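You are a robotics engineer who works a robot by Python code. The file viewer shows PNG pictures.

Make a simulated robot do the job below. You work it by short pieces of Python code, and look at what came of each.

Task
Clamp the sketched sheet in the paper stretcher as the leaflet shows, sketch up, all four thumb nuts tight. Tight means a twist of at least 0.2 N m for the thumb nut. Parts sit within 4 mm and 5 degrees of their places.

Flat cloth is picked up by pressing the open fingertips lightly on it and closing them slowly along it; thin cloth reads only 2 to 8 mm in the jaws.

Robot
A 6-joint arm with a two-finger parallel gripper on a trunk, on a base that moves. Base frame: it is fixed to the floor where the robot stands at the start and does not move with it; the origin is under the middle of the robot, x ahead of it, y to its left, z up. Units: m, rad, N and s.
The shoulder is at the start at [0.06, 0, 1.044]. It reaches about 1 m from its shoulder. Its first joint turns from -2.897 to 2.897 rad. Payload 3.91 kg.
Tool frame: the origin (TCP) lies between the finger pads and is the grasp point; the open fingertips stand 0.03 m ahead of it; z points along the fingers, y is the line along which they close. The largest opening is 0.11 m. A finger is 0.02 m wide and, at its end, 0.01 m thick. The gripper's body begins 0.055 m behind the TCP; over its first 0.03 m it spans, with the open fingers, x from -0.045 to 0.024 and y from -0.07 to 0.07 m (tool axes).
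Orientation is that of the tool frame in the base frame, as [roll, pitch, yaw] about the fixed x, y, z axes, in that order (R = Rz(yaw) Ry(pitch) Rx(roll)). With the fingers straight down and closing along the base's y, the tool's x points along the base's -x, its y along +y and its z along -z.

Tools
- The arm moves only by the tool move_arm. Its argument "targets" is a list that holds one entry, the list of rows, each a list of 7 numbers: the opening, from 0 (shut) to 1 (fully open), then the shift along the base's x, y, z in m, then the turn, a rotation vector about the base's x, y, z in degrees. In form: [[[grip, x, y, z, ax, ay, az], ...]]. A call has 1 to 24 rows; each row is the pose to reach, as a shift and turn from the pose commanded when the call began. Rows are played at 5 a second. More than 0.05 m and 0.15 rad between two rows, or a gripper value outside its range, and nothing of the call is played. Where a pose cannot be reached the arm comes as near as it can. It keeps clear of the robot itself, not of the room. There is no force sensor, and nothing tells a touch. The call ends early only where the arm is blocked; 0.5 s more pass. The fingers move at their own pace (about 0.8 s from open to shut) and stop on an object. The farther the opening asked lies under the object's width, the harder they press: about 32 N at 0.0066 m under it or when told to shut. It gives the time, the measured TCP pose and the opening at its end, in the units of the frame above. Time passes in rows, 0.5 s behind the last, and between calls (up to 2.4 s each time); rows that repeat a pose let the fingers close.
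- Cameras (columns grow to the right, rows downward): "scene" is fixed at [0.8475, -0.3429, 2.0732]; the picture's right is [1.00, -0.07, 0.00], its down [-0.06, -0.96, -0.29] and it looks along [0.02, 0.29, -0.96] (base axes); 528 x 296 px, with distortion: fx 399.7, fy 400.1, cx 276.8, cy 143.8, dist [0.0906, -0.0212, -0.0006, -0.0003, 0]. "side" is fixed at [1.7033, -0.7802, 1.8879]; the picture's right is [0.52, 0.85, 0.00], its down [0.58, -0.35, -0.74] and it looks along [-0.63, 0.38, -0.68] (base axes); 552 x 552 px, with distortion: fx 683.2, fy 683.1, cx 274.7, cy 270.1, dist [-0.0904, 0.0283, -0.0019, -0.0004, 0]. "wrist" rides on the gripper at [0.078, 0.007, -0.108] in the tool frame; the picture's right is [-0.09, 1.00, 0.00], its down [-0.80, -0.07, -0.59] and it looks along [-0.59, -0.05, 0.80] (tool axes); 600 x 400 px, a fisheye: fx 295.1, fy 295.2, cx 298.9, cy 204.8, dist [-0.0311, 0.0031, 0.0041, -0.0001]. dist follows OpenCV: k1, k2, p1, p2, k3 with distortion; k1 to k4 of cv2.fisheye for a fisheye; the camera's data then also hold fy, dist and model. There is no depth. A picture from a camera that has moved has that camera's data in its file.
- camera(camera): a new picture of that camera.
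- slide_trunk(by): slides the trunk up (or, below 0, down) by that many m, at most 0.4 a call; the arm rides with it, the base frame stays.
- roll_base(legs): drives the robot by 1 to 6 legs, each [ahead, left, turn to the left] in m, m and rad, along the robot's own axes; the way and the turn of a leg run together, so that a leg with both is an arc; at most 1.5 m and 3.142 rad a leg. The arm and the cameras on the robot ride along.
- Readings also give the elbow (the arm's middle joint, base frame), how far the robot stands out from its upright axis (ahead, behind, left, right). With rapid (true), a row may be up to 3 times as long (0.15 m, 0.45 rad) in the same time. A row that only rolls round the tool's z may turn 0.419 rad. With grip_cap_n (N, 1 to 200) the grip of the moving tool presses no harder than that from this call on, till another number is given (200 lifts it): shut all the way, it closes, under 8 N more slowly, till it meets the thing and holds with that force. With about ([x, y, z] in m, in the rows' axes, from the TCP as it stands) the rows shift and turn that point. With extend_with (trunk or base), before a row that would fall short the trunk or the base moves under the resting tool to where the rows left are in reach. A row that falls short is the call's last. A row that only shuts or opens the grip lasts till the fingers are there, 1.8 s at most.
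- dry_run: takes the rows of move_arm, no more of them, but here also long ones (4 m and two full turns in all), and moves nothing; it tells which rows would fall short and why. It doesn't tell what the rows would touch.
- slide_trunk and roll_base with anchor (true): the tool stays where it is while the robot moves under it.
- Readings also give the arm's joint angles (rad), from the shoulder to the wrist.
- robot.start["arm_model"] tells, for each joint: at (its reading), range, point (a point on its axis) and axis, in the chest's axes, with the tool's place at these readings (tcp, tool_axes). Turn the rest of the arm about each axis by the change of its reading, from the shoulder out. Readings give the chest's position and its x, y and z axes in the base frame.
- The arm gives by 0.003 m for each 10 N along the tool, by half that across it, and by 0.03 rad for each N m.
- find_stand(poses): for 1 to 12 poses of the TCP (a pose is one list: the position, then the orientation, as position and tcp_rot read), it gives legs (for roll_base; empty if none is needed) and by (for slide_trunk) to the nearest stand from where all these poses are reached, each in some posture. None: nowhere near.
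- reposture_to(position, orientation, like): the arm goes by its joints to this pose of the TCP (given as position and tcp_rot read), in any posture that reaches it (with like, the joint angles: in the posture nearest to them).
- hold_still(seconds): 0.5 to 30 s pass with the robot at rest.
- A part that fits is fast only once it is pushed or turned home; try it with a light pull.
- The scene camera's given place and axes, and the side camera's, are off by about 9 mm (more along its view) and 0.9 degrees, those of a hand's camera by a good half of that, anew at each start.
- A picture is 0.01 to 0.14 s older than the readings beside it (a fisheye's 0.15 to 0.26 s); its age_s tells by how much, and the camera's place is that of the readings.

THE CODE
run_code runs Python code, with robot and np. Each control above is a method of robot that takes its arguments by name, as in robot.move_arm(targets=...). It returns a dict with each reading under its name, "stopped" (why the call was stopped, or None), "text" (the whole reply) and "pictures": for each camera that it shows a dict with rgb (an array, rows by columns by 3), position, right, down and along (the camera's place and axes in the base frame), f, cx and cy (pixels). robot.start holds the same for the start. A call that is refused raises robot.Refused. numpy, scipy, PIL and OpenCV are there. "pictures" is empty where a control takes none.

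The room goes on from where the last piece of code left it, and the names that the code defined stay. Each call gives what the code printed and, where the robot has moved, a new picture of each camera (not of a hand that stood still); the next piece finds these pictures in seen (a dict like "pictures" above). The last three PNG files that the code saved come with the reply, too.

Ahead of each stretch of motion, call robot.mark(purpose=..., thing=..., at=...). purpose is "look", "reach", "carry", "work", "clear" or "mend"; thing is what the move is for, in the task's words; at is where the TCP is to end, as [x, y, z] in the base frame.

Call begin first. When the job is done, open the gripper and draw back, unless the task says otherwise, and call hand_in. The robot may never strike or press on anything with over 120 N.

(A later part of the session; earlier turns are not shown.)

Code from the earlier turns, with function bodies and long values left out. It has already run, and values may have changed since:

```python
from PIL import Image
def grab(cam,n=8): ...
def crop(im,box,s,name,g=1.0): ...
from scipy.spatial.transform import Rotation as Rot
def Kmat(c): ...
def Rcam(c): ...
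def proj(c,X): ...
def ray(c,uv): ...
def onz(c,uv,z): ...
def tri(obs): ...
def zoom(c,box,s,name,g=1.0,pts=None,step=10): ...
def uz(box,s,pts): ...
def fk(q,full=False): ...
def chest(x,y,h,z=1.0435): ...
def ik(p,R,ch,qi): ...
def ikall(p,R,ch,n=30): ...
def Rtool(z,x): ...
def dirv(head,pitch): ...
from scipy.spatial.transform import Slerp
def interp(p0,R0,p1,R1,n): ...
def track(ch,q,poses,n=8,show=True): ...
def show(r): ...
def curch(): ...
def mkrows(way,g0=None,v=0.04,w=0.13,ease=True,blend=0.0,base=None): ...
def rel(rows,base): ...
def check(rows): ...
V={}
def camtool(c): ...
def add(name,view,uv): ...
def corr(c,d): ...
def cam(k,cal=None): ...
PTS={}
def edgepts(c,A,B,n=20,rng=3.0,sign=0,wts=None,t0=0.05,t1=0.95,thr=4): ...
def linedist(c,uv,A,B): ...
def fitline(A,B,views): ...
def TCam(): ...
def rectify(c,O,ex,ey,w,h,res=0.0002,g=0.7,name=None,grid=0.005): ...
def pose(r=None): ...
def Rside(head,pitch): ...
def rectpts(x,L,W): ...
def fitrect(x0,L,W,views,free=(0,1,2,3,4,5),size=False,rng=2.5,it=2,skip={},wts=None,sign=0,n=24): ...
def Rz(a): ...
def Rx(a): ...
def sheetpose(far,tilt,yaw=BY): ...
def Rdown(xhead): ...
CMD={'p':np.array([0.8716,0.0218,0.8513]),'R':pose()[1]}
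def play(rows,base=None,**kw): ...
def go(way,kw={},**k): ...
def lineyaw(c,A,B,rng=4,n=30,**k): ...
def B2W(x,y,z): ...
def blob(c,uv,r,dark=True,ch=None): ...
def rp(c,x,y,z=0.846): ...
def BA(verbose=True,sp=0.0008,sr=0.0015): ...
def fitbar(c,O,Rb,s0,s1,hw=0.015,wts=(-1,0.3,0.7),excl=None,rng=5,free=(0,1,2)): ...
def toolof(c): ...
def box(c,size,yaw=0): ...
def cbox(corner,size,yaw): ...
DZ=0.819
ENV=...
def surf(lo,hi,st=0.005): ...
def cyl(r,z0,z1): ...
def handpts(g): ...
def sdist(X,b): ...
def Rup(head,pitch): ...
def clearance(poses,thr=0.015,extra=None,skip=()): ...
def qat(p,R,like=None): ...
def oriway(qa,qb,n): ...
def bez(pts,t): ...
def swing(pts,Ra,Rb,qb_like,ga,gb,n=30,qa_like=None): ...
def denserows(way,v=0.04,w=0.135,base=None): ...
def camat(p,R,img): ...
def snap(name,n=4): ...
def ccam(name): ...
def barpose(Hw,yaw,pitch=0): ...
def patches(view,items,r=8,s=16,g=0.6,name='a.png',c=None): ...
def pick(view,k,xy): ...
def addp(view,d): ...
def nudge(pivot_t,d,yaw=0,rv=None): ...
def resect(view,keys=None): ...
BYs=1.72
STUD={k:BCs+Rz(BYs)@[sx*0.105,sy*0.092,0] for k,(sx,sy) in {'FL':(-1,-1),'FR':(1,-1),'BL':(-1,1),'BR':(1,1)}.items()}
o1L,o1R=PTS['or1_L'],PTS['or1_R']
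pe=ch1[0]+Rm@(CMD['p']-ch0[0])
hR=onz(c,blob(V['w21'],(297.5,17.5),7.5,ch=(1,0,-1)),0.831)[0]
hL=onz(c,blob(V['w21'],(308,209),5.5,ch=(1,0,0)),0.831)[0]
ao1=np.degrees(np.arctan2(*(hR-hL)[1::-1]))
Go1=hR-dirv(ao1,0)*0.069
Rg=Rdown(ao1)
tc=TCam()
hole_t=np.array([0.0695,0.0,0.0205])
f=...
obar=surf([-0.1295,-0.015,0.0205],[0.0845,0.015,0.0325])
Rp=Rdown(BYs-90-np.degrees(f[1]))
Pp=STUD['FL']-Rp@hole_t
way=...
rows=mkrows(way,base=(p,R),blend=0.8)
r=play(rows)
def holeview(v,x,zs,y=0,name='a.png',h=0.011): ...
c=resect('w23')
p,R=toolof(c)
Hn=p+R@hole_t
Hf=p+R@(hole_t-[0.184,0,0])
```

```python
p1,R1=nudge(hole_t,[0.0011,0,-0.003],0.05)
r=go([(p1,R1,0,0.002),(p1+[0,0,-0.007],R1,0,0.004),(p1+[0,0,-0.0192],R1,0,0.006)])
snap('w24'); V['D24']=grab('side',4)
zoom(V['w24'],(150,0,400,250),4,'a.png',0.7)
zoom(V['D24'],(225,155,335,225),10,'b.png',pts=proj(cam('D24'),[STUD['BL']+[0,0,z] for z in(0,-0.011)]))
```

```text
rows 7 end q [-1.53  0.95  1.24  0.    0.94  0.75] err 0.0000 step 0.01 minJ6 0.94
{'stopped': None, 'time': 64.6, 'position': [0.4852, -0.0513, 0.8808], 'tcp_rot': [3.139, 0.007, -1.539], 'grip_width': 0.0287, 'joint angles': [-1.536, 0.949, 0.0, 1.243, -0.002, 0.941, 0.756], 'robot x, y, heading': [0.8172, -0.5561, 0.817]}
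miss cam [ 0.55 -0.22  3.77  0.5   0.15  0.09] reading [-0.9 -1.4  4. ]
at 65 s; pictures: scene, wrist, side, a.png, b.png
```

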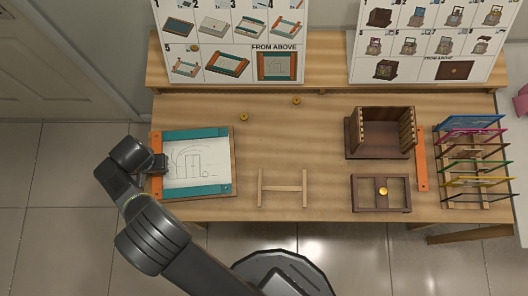

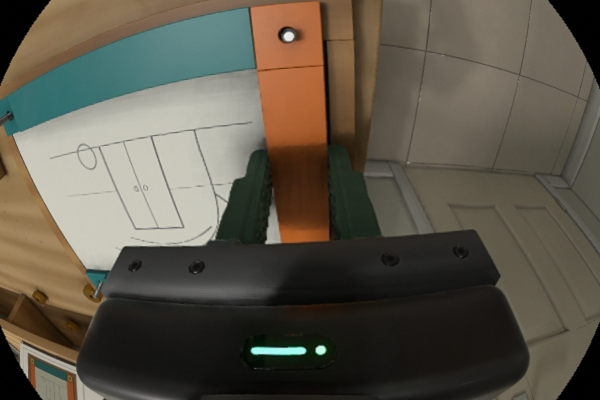

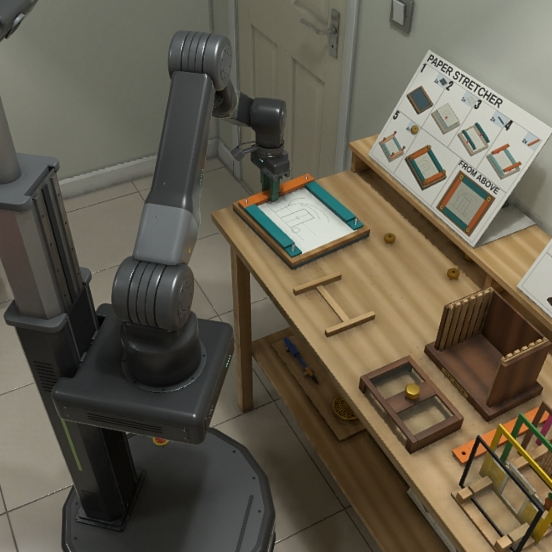

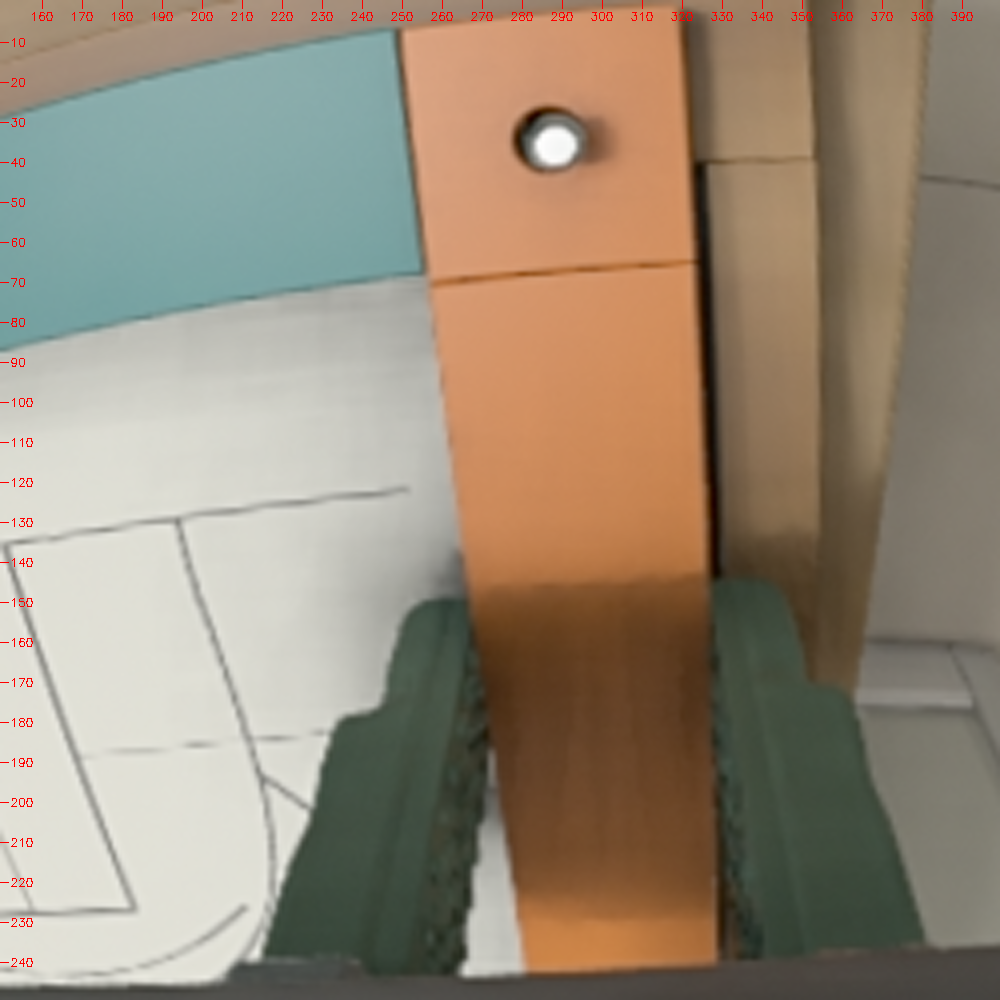

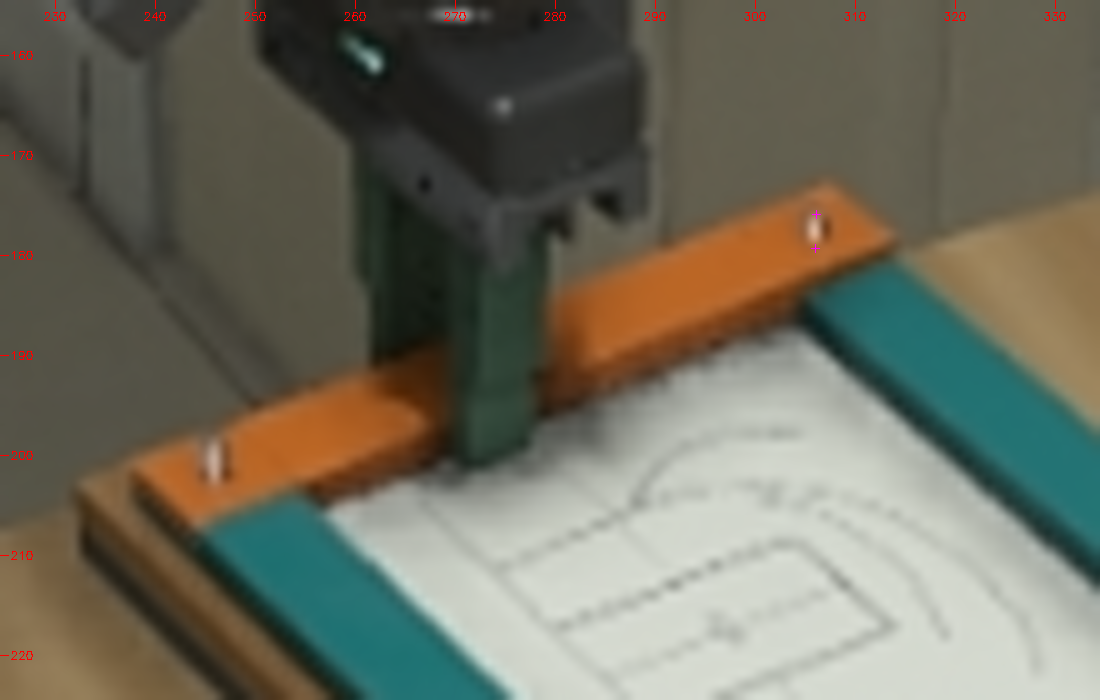

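```python
robot.mark(purpose='mend',thing='orange bar',at=[float(x) for x in CMD['p']])
p1,R1=nudge(hole_t,[-0.0008,-0.0002,0.0018],0.55)
rows=[((CMD['p']+p1)/2+[0,0,0.0008],Slerp([0,1],Rot.from_matrix([CMD['R'],R1]))(0.5).as_matrix(),0),(p1,R1,0),(p1,R1,0)]
r=play(rows)
snap('w25'); V['D25']=grab('side',4)
zoom(V['w25'],(150,0,400,250),4,'a.png',0.7)
zoom(V['D25'],(225,155,335,225),10,'b.png',pts=proj(cam('D25'),[STUD['BL']+[0,0,z] for z in(0,-0.011)]))
```

```text
{'stopped': None, 'time': 65.3, 'position': [0.4851, -0.0513, 0.8808], 'tcp_rot': [3.139, 0.006, -1.537], 'grip_width': 0.0287, 'joint angles': [-1.536, 0.949, 0.0, 1.239, -0.002, 0.944, 0.752], 'robot x, y, heading': [0.8172, -0.5561, 0.817]}
miss cam [ 1.    0.54  2.    0.3   0.12 -0.35] reading [ 0.5 -1.1  2.2]
at 65 s; pictures: scene, wrist, side, a.png, b.png
```

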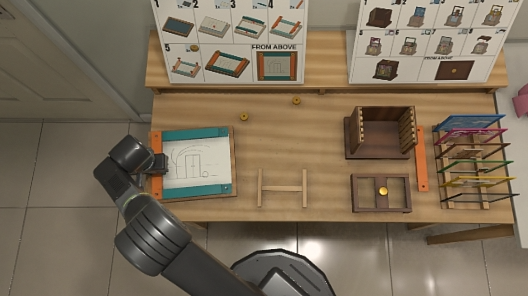

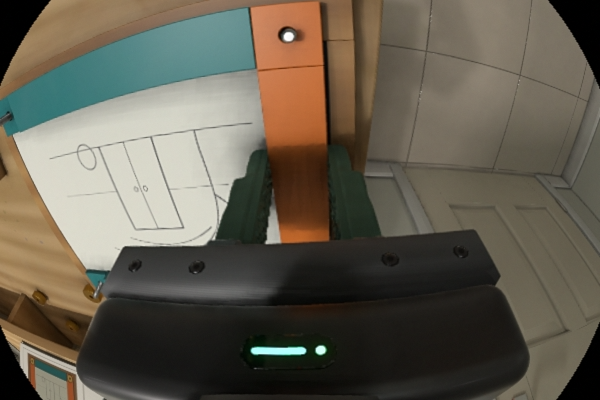

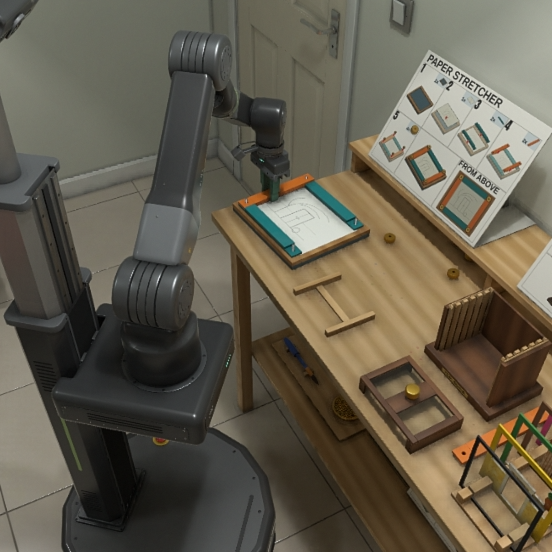

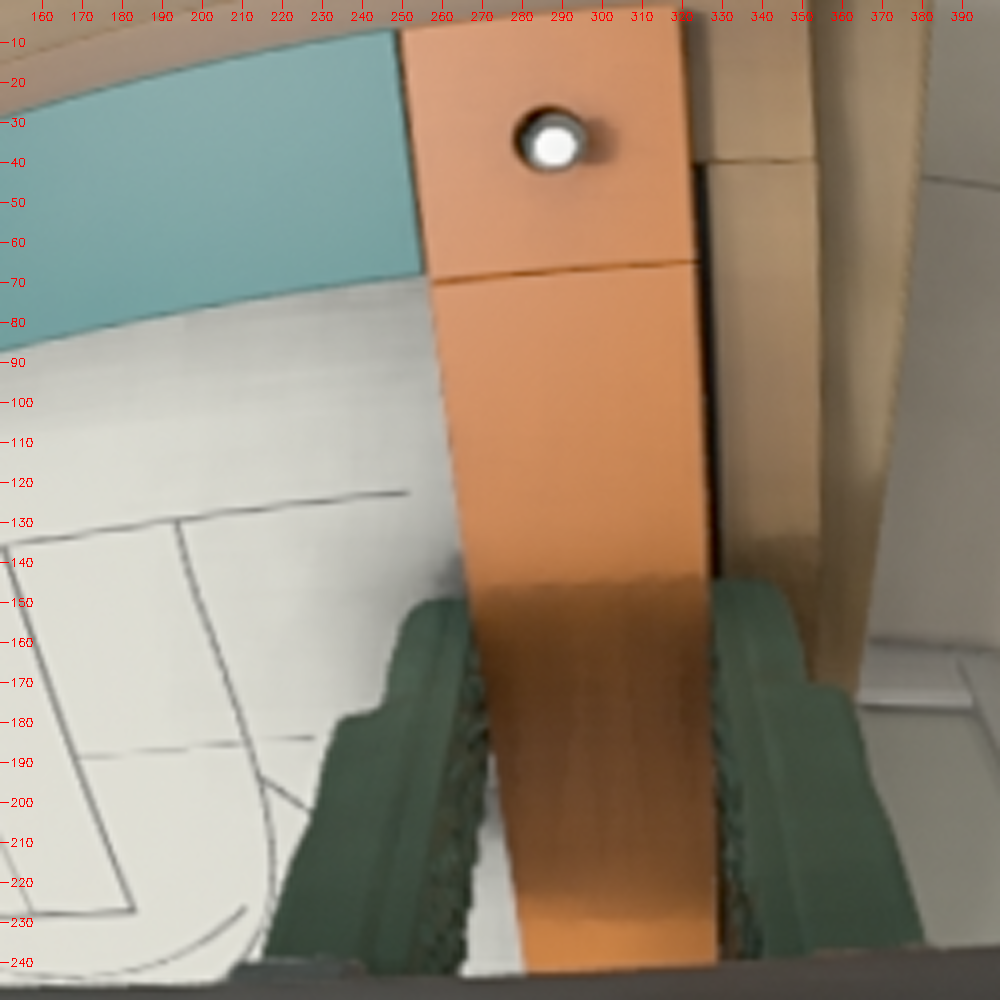

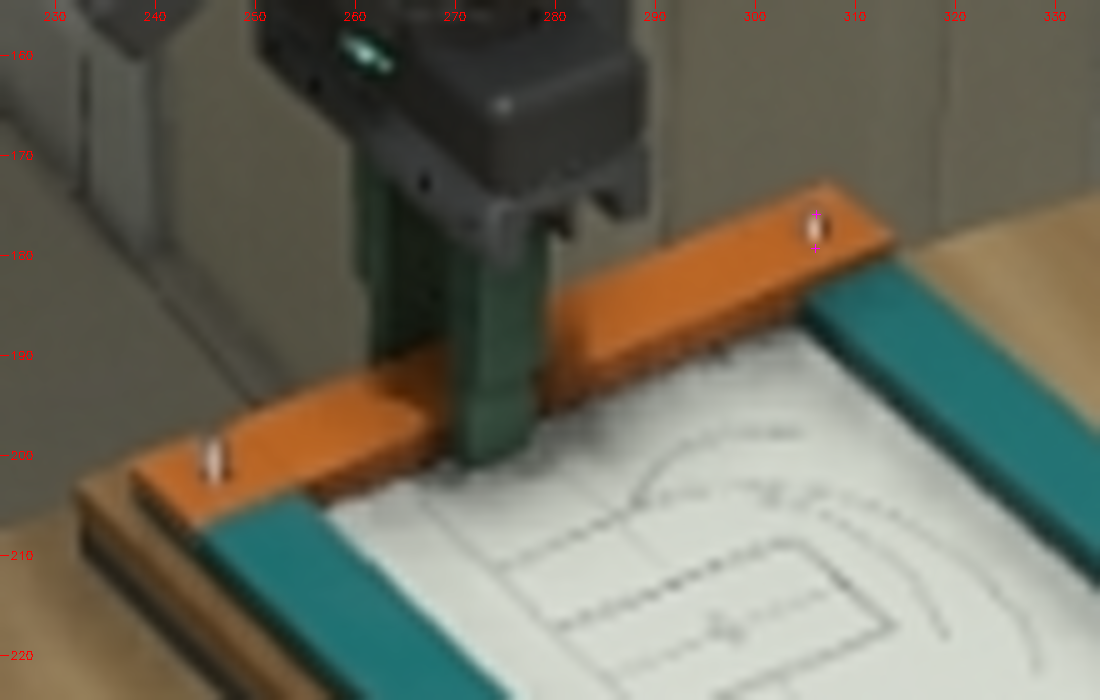

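```python
ims=[]
for v in('w19','w20'):
    c=cam(v)
    row=[rectify(c,STUD['BL']*[1,1,0]+[0,0,z],Rz(BYs)@[1,0,0],Rz(BYs)@[0,1,0],(-0.022,0.024),(-0.022,0.022),res=0.00013,g=0.55,grid=0.005) for z in(0.851,0.857,0.868)]
    ims.append(np.hstack(row))
Image.fromarray(np.vstack(ims)).save('a.png')
zoom(V['w20'],(100,0,500,260),3,'b.png',0.7)
tc=camat(np.zeros(3),np.eye(3),V['w25'])
f=fitbar(tc,np.array([0,0,0.0205]),np.diag([-1,1,-1.]),-0.05,0.045,wts=(1,-0.6,-0.4),excl=(-0.016,0.016)); print(f[0]*1e3,np.degrees(f[1]))
patches('w25',[(k,PTS[k]) for k in('doorTL','doorTR','doorBL','doorBR','tree','treeB','stud_FL_top','stud_BR_top')],name='c.png')
```

```text
edge off -14.89 yaw -0.16 n 33 sd 0.05
  edge off 14.82 yaw 0.09 n 33 sd 0.05
-0.03473111040156601 -0.03186042785917335
at 65 s; pictures: a.png, b.png, c.png
```

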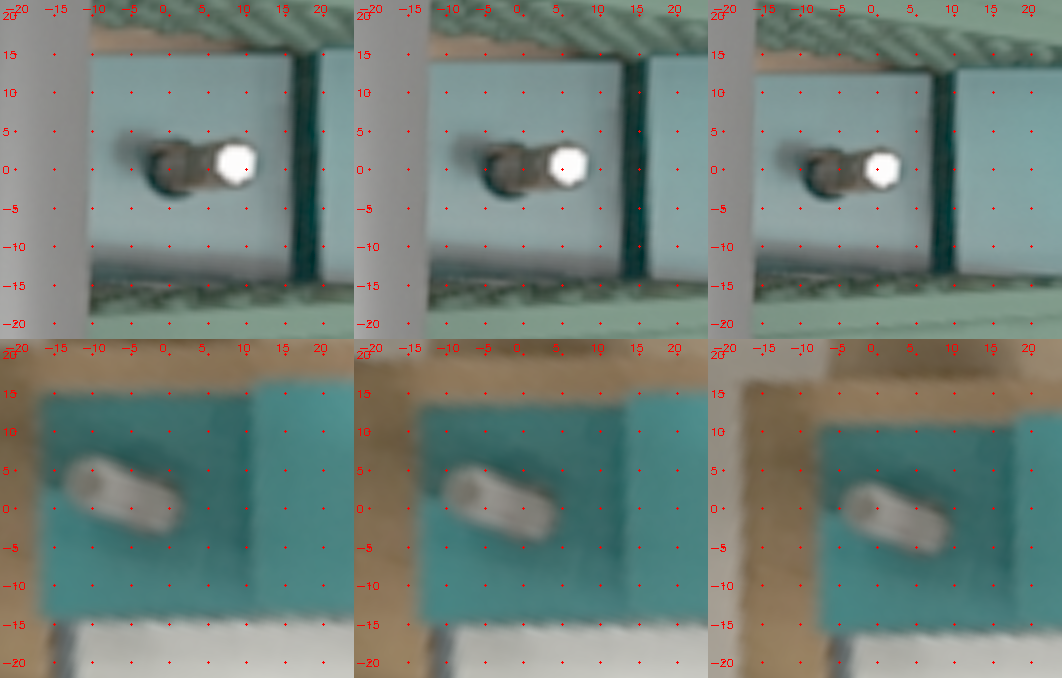

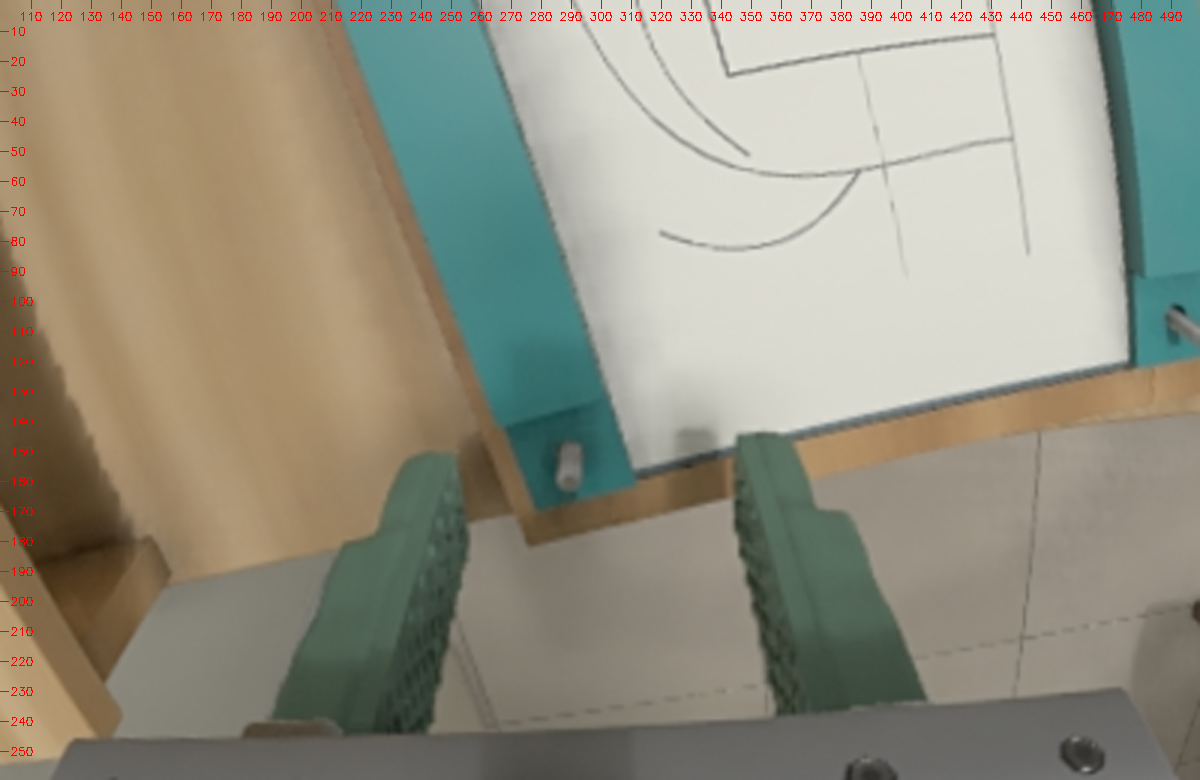

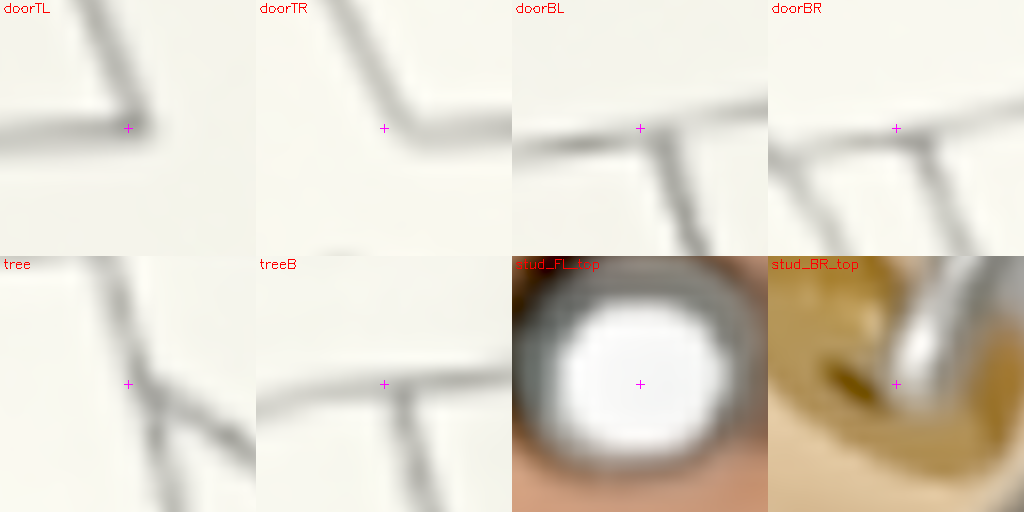

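```python
p0=CMD['p'].copy(); p1,R1=nudge(hole_t,[-0.0002,-0.0004,0.0042],-0.08)
rows=[(p0+[0,0,0.003],CMD['R'],0),(p1,R1,0),(p1,R1,0),(p1-[0,0,0.002],R1,0),(p1-[0,0,0.0042],R1,0),(p1-[0,0,0.006],R1,0)]
r=play(rows)
snap('w26'); V['D26']=grab('side',4)
zoom(V['w26'],(150,0,400,250),4,'a.png',0.7)
zoom(V['D26'],(225,155,335,225),10,'b.png',pts=proj(cam('D26'),[STUD['BL']+[0,0,z] for z in(0,-0.011)]))
```

```text
{'stopped': None, 'time': 66.8, 'position': [0.4848, -0.0515, 0.8777], 'tcp_rot': [3.14, -0.006, -1.535], 'grip_width': 0.0287, 'joint angles': [-1.534, 0.955, 0.0, 1.229, 0.009, 0.958, 0.742], 'robot x, y, heading': [0.8172, -0.5561, 0.817]}
miss cam [ 0.64  1.46  2.2  -0.44  0.06 -0.05] reading [ 0.3 -0.9  0.9]
at 67 s; pictures: scene, wrist, side, a.png, b.png
```

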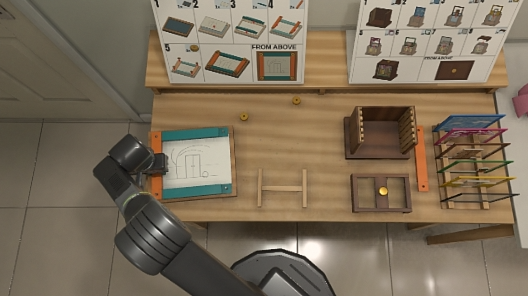

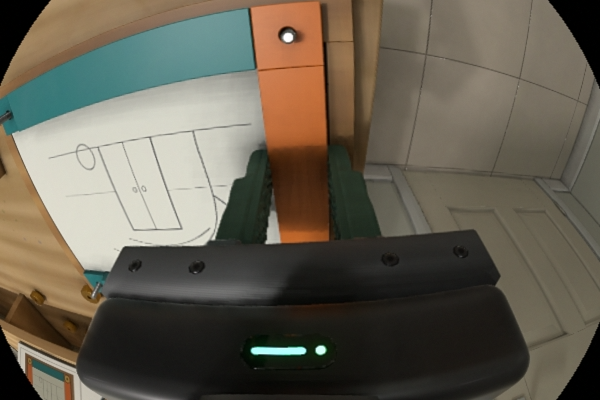

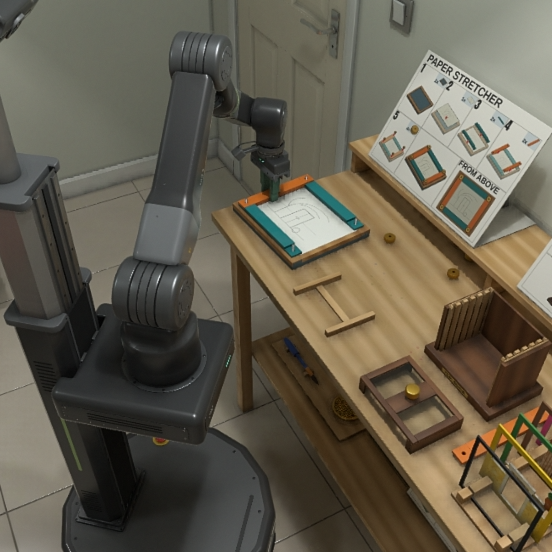

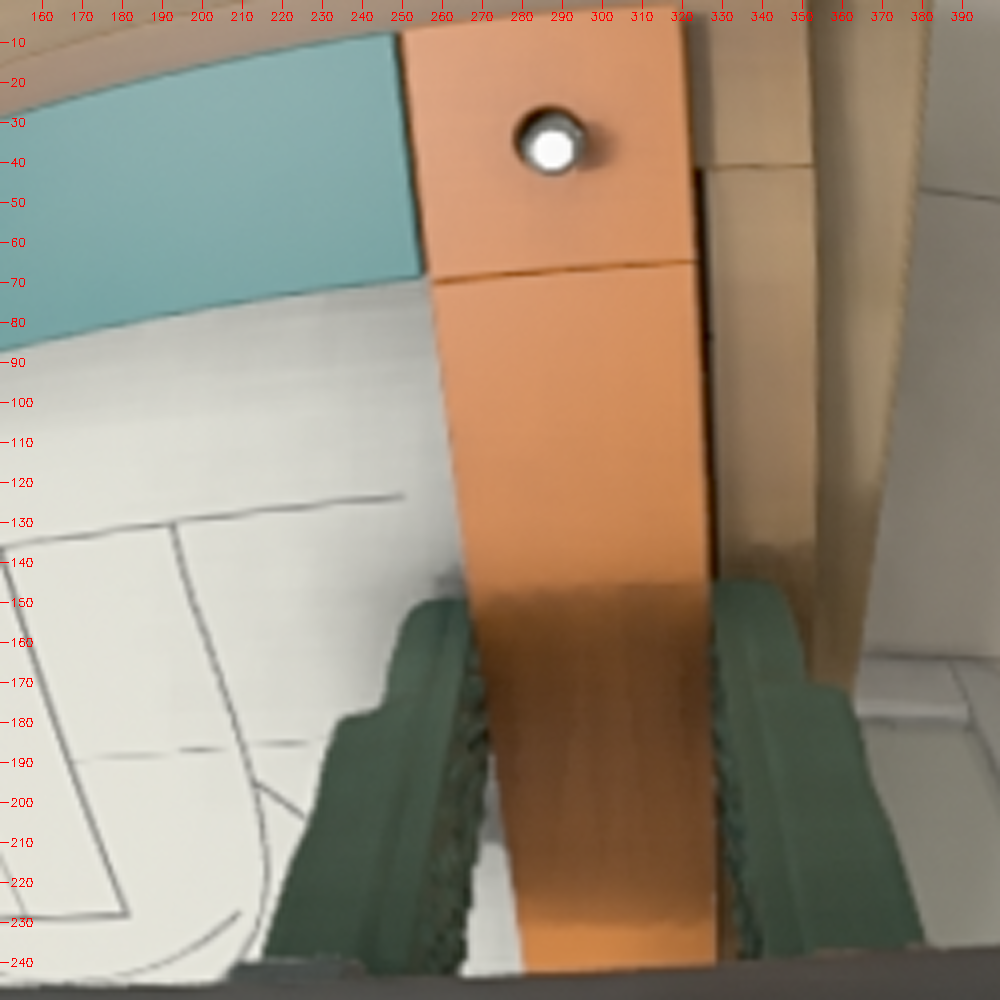

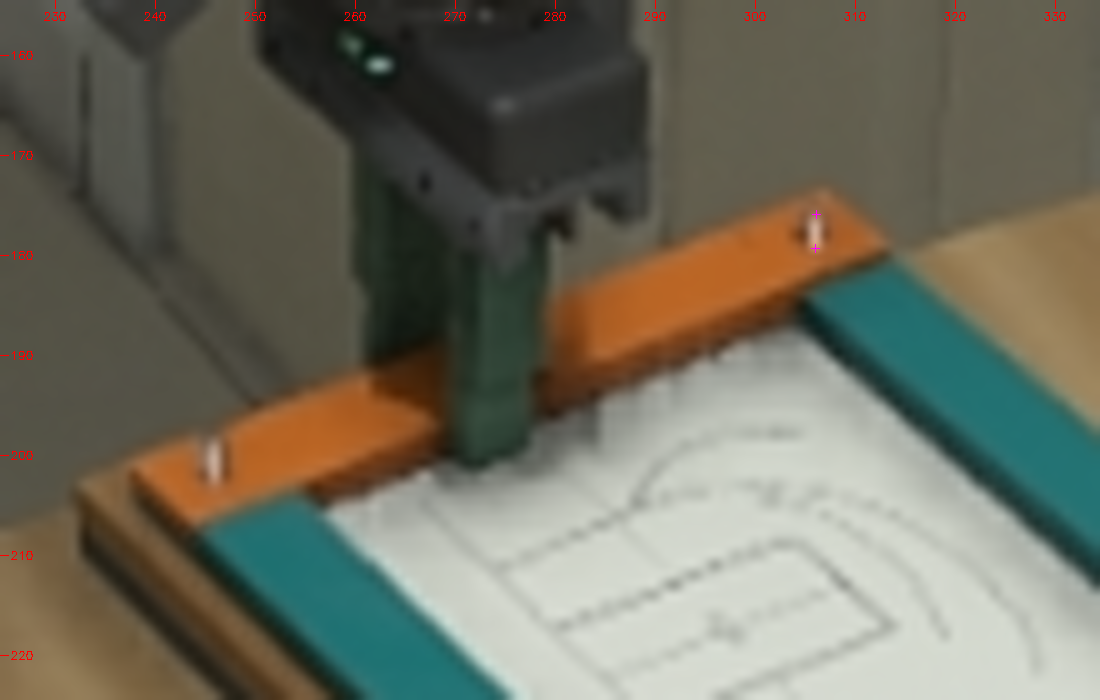

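```python
p1,R1=nudge(hole_t,[0,0,0.0003],rv=[-1.3,0,0])
robot.mark(purpose='carry',thing='orange bar',at=[float(x) for x in p1])
r=play([(p1,R1,0),(p1,R1,0)])
robot.mark(purpose='clear',thing='orange bar',at=[float(x) for x in p1+[0.02,0,0.06]])
r=play([(p1,R1,0.37),(p1+[0,0,0.012],R1,0.37),(p1+[0.004,0,0.038],Rdown(-89),0.4),(p1+[0.02,0,0.06],Rdown(-90),0.45)])
snap('w27'); V['D27']=grab('side',4)
zoom(V['w27'],(150,0,450,250),4,'a.png',0.7)
zoom(V['D27'],(225,155,335,225),10,'b.png',pts=proj(cam('D27'),[STUD['BL']+[0,0,z] for z in(0,-0.011)]))
```

```text
{'stopped': None, 'time': 67.3, 'position': [0.4845, -0.0506, 0.8774], 'tcp_rot': [3.14, -0.023, -1.533], 'grip_width': 0.0287, 'joint angles': [-1.529, 0.963, 0.0, 1.216, 0.023, 0.976, 0.73], 'robot x, y, heading': [0.8172, -0.5561, 0.817]}
miss cam [ 0.87  1.35  1.93 -0.01  0.02 -0.19] reading [ 0.  -0.5  1.9]
{'stopped': None, 'time': 69.0, 'position': [0.506, -0.0491, 0.9365], 'tcp_rot': [3.14, 0.0, -1.574], 'grip_width': 0.0498, 'joint angles': [-1.51, 0.845, 0.0, 1.253, 0.0, 1.042, 0.761], 'robot x, y, heading': [0.8172, -0.5561, 0.817]}
miss cam [ 1.26  0.5   1.69  0.01 -0.04 -0.2 ] reading [1.5 1.  1. ]
at 69 s; pictures: scene, wrist, side, a.png, b.png
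```

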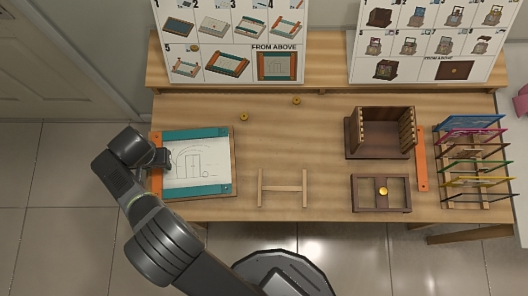

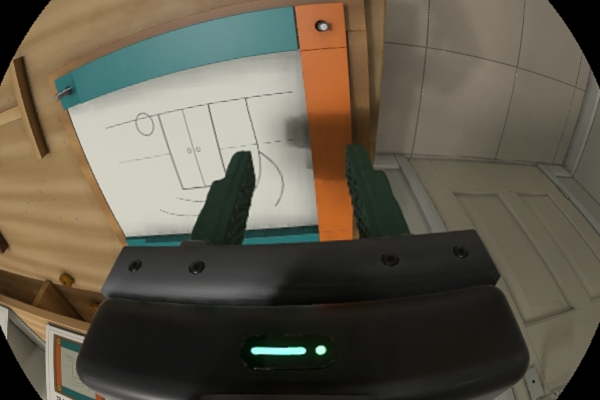

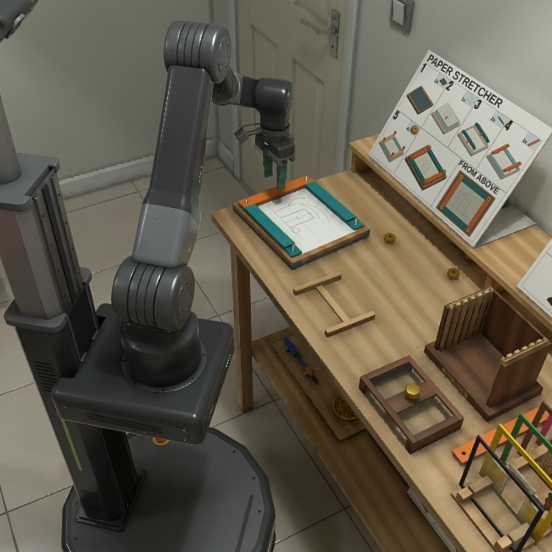

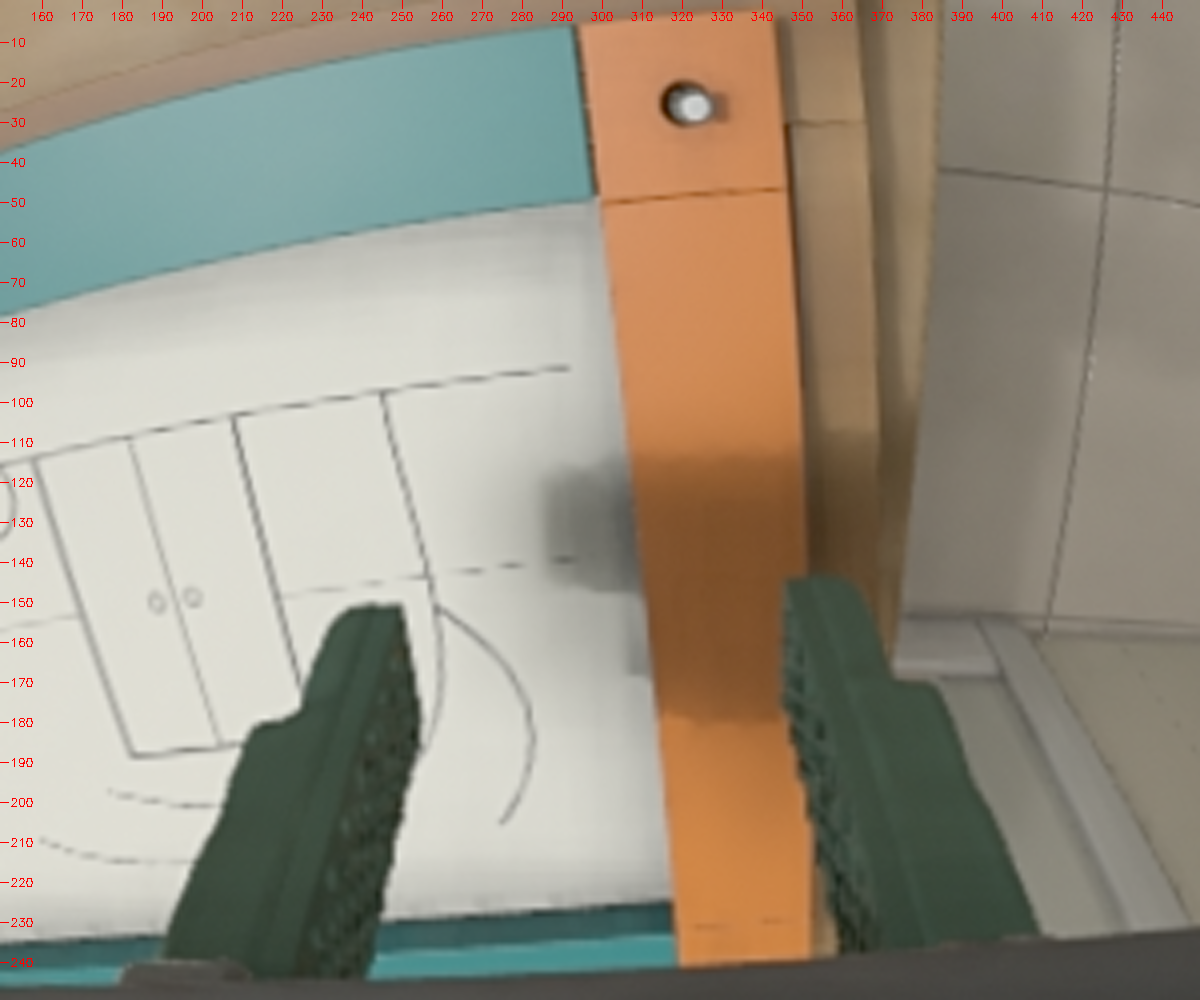

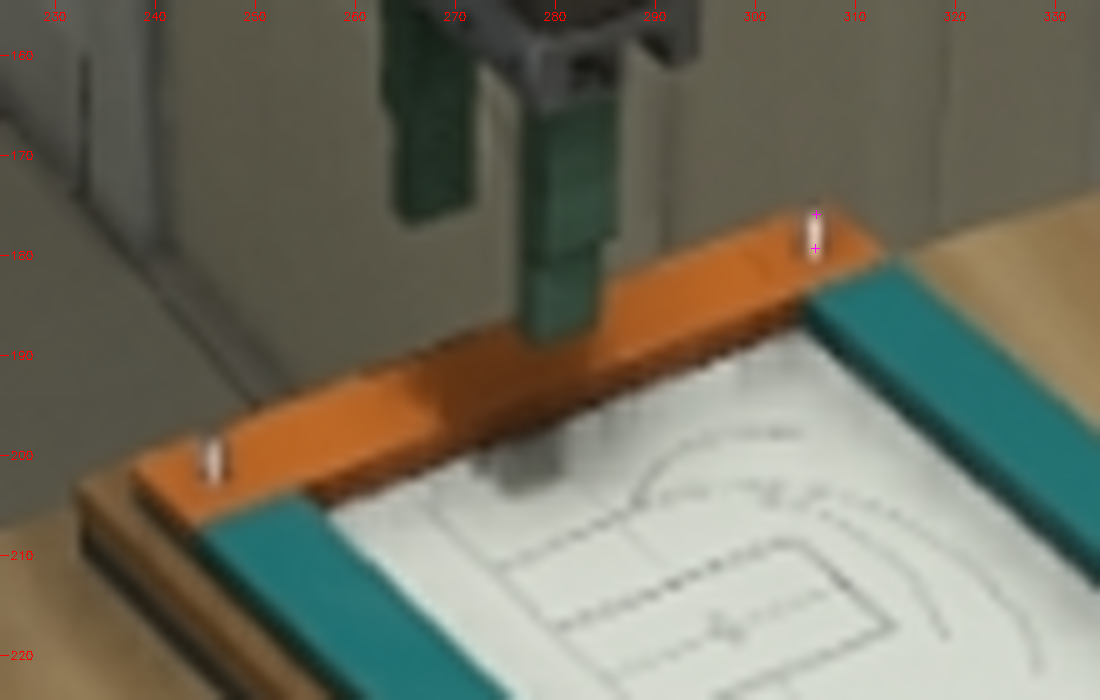

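```python
ENV['rack']=cbox([1.3480,-0.205,DZ],[0.2,0.27,0.161],-3.3)
ENV['lid']=cbox(np.array([1.2512,-0.2116,DZ])-Rz(-4)@[0.175,0,0],[0.175,0.114,0.037],-4)
ENV['knob']=box([1.17,-0.151,0.866],[0.028,0.028,0.022])
ENV['box']=cbox(np.array([1.2755,-0.0455,DZ])-Rz(-4)@[0.2,0,0],[0.2,0.14,0.02],-4)
ENV['boxtop']=cbox(np.array([1.2605,-0.034,DZ])-Rz(-4)@[0.17,0,0],[0.17,0.12,0.152],-4)
ENV['board']=box([0.5893,-0.0243,0.832],[0.27,0.23,0.026],1.72); ENV['bars']=box([0.5893,-0.0243,0.851],[0.24,0.214,0.012],1.72)
o2F=np.array([1.3062,-0.1345,0.831]); ao2=85.6; u2=dirv(ao2,0); rt2=dirv(ao2-90,0)
def o2grasp(s,off,tilt,g,pitch=0):
    R=Rot.from_rotvec(rt2*np.radians(pitch)).as_matrix()@Rot.from_rotvec(-u2*np.radians(tilt)).as_matrix()@Rdown(ao2-180)
    tip=o2F+u2*s+rt2*off; tip[2]=DZ+0.002+(g/2+0.008)*np.sin(np.radians(tilt))+0.01*np.sin(np.radians(pitch))
    return tip-R[:,2]*0.03,R
for s,off,tilt,g in[(0.058,-0.014,5,0.066),(0.058,-0.015,4,0.068),(0.058,-0.017,4,0.071),(0.058,-0.012,7,0.061)]:
    p,R=o2grasp(s,off,tilt,g); print(s,off,tilt,np.round(R[:,2],3),clearance([(p,R,g/0.11)],0.02))
Gq,Rq=o2grasp(0.058,-0.016,4.5,0.069); HOV=Gq-rt2*0.008-u2*0.022+[0,0,0.085]
p,R=CMD['p'],CMD['R']
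way=[([0.62,-0.09,0.965],Rdown(-91),0.5,0.045),([1.16,-0.125,0.965],Rq,0.62,0.048),(HOV,Rq,0.069/0.11,0.035)]
rows=mkrows(way,base=(p,R),blend=1.2); print(clearance(rows,0.03)); check(rows)
```

```text
0.058 -0.014 5 [ 0.087 -0.007 -0.996] {('fing', 'desk'): 1.8, ('fing', 'box'): 18.2, ('fing', 'rack'): 14.0, ('fing', 'lid'): 15.1, ('body', 'boxtop'): 8.4, ('body', 'rack'): -0.1, ('bump', 'boxtop'): 10.0, ('wrist', 'boxtop'): 6.2}
0.058 -0.015 4 [ 0.07  -0.005 -0.998] {('fing', 'desk'): 1.9, ('fing', 'box'): 18.2, ('fing', 'rack'): 13.5, ('fing', 'lid'): 15.1, ('body', 'boxtop'): 8.4, ('body', 'rack'): -0.7, ('bump', 'boxtop'): 11.3, ('wrist', 'boxtop'): 6.3}
0.058 -0.017 4 [ 0.07  -0.005 -0.998] {('fing', 'desk'): 1.9, ('fing', 'box'): 18.2, ('fing', 'rack'): 14.0, ('fing', 'lid'): 15.1, ('body', 'boxtop'): 8.4, ('body', 'rack'): 1.3, ('bump', 'boxtop'): 9.3, ('wrist', 'boxtop'): 6.2}
0.058 -0.012 7 [ 0.122 -0.009 -0.993] {('fing', 'desk'): 1.8, ('fing', 'box'): 18.3, ('fing', 'rack'): 15.6, ('fing', 'lid'): 15.1, ('body', 'boxtop'): 8.4, ('body', 'rack'): 1.1, ('bump', 'boxtop'): 7.6, ('wrist', 'boxtop'): 6.1}
{('fing', 'rack'): 22.7, ('body', 'rack'): 21.5, ('bump', 'boxtop'): 27.2}
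rows 19 end q [-0.08  0.86  1.23 -0.07  1.01 -0.56] err 0.0000 step 0.11 minJ6 0.84
at 69 s; pictures: none, as the robot has not moved
```

```python
t=TCam()
for nm,(a,b_) in {'rail front':((124,246.5),(473.5,229.5)),'rail back':((102,291),(499.5,276)),'body':((78,362),(529,355)),'body front':((104,303),(497,287))}.items():
    for xs in(0.016,0.02,0.024,0.03):
        d=ray(t,[a,b_]); X=t['position']+d*((xs-t['position'][0])/d[:,0])[:,None]; print(nm,xs,np.round(X[:,1:]*1e3,1).tolist())
v='D27'; p,R=V['w27']['tp'],V['w27']['tR']
P3=[p+R@[x,y,z] for x in(-0.024,0.024) for y in(-0.06,0.06) for z in(-0.055,-0.115)]
zoom(V[v],(225,95,315,185),11,'a.png',0.6,pts=proj(cam(v),P3))
v='D17'; p,R=V['w17']['tp'],V['w17']['tR']
P3=[p+R@[x,y,z] for x in(-0.024,0.024) for y in(-0.06,0.06) for z in(-0.055,-0.115)]
zoom(V[v],(245,85,335,185),10,'b.png',0.6,pts=proj(cam(v),P3))
```

```text
rail front 0.016 [[-61.3, -47.7], [59.5, -47.9]]
rail front 0.02 [[-56.9, -51.7], [56.1, -52.0]]
rail front 0.024 [[-52.6, -55.8], [52.6, -56.0]]
rail front 0.03 [[-46.0, -61.9], [47.5, -62.1]]
rail back 0.016 [[-61.0, -68.1], [59.7, -68.4]]
rail back 0.02 [[-56.6, -70.9], [56.2, -71.2]]
rail back 0.024 [[-52.3, -73.6], [52.8, -73.9]]
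rail back 0.03 [[-45.8, -77.7], [47.6, -78.0]]
body 0.016 [[-58.6, -93.9], [57.8, -94.7]]
body 0.02 [[-54.5, -95.0], [54.5, -95.7]]
body 0.024 [[-50.3, -96.0], [51.2, -96.8]]
body 0.03 [[-44.0, -97.7], [46.2, -98.3]]
body front 0.016 [[-57.8, -72.5], [56.9, -72.0]]
body front 0.02 [[-53.6, -75.0], [53.6, -74.5]]
body front 0.024 [[-49.5, -77.5], [50.3, -77.0]]
body front 0.03 [[-43.3, -81.2], [45.4, -80.7]]
at 69 s; pictures: a.png, b.png
```

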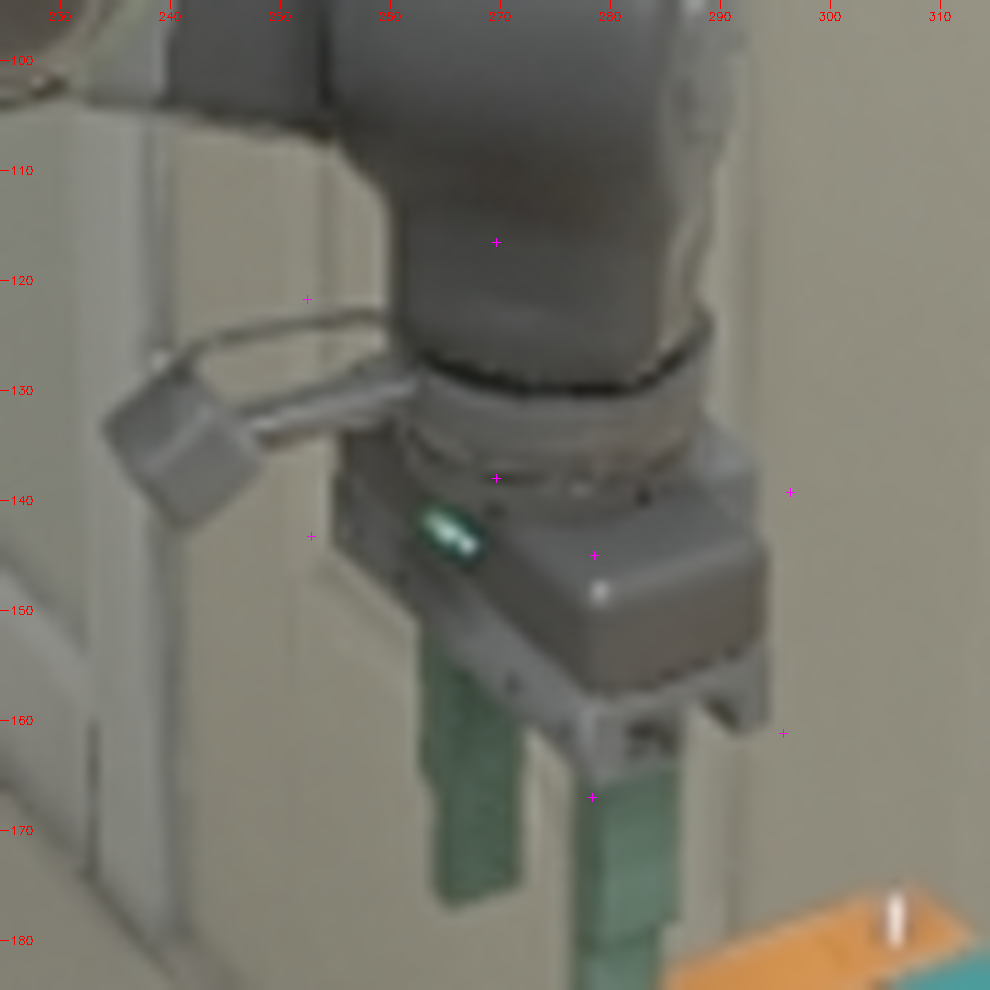

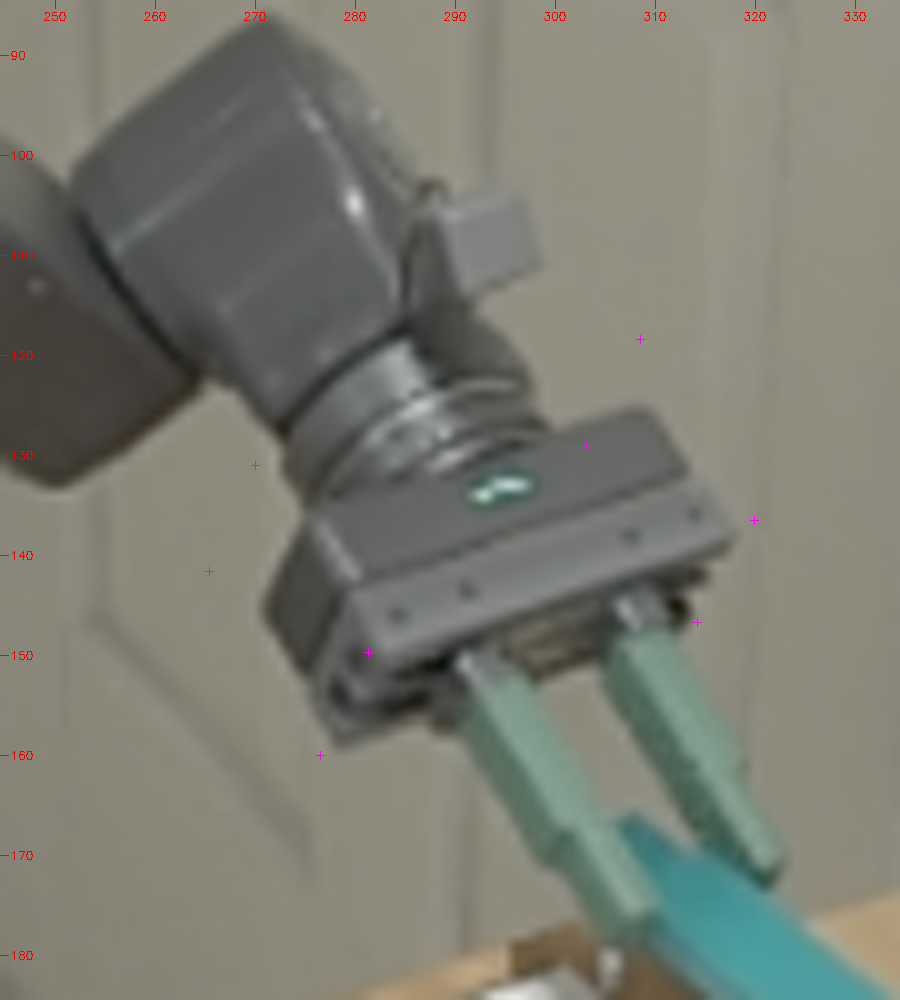

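```python
def handpts(g):
    h={'fing':np.vstack([surf([-0.01,g/2,0.003],[0.01,g/2+0.01,0.03]),surf([-0.01,g/2,-0.055],[0.01,g/2+0.014,0.003])])}
    h['fing']=np.vstack([h['fing'],h['fing']*[1,-1,1]])
    h['body']=surf([-0.024,-0.056,-0.105],[0.024,0.056,-0.055])
    h['bump']=surf([-0.045,-0.018,-0.095],[-0.024,0.018,-0.055])
    h['cam']=np.vstack([surf([0.065,-0.012,-0.142],[0.108,0.026,-0.098]),surf([0.03,-0.008,-0.13],[0.07,0.02,-0.11])])
    h['wrist']=np.vstack([cyl(0.038,-0.16,-0.105),cyl(0.07,-0.26,-0.16)])
    return h
Gq,Rq=o2grasp(0.058,-0.0105,6,0.057); print(clearance([(Gq,Rq,0.057/0.11)],0.02))
HOV=Gq-rt2*0.008-u2*0.012+[0,0,0.08]
p,R=CMD['p'],CMD['R']
way=[([0.62,-0.09,0.965],Rdown(-91),0.5,0.045),([1.16,-0.125,0.965],Rq,0.52,0.048),(HOV,Rq,0.057/0.11,0.035)]
rows=mkrows(way,base=(p,R),blend=1.2); print(clearance(rows,0.03)); check(rows)
robot.mark(purpose='reach',thing='second orange bar',at=[float(x) for x in Gq])
r=play(rows)
snap('w28'); V['D28']=grab('side',4); c=ccam('w28')
zoom(V['w28'],(100,0,500,260),3,'a.png',0.7,pts=proj(c,[o2F,o2F+u2*0.184,PTS['black_bot'],PTS['lid_BR'],PTS['boxbase_FR'],PTS['yel_top'],PTS['green_top']]))
rectify(c,[0,0,0.831],[1,0,0],[0,1,0],(1.22,1.40),(-0.2,0.07),res=0.0003,g=0.7,name='b.png',grid=0.01);
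```

```text
{('fing', 'desk'): 1.8, ('fing', 'box'): 18.3, ('fing', 'rack'): 15.5, ('fing', 'lid'): 15.1, ('body', 'boxtop'): 14.5, ('body', 'rack'): 7.9, ('bump', 'boxtop'): 11.8, ('wrist', 'boxtop'): 9.8}
{('bump', 'boxtop'): 19.2, ('fing', 'rack'): 23.8, ('body', 'boxtop'): 29.3, ('body', 'rack'): 22.2}
rows 19 end q [-0.09  0.89  1.21 -0.1   0.99 -0.54] err 0.0000 step 0.11 minJ6 0.84
{'stopped': None, 'time': 73.8, 'position': [1.2885, -0.0882, 0.9347], 'tcp_rot': [-3.039, -0.003, -1.65], 'grip_width': 0.0568, 'joint angles': [-0.093, 0.876, 0.0, 1.22, -0.103, 0.991, -0.524], 'robot x, y, heading': [0.8172, -0.5561, 0.817]}
miss cam [ 1.77  0.1   1.59 -0.09 -0.   -0.15] reading [ 0.3 -1.2  0. ]
at 74 s; pictures: scene, wrist, side, a.png, b.png
```

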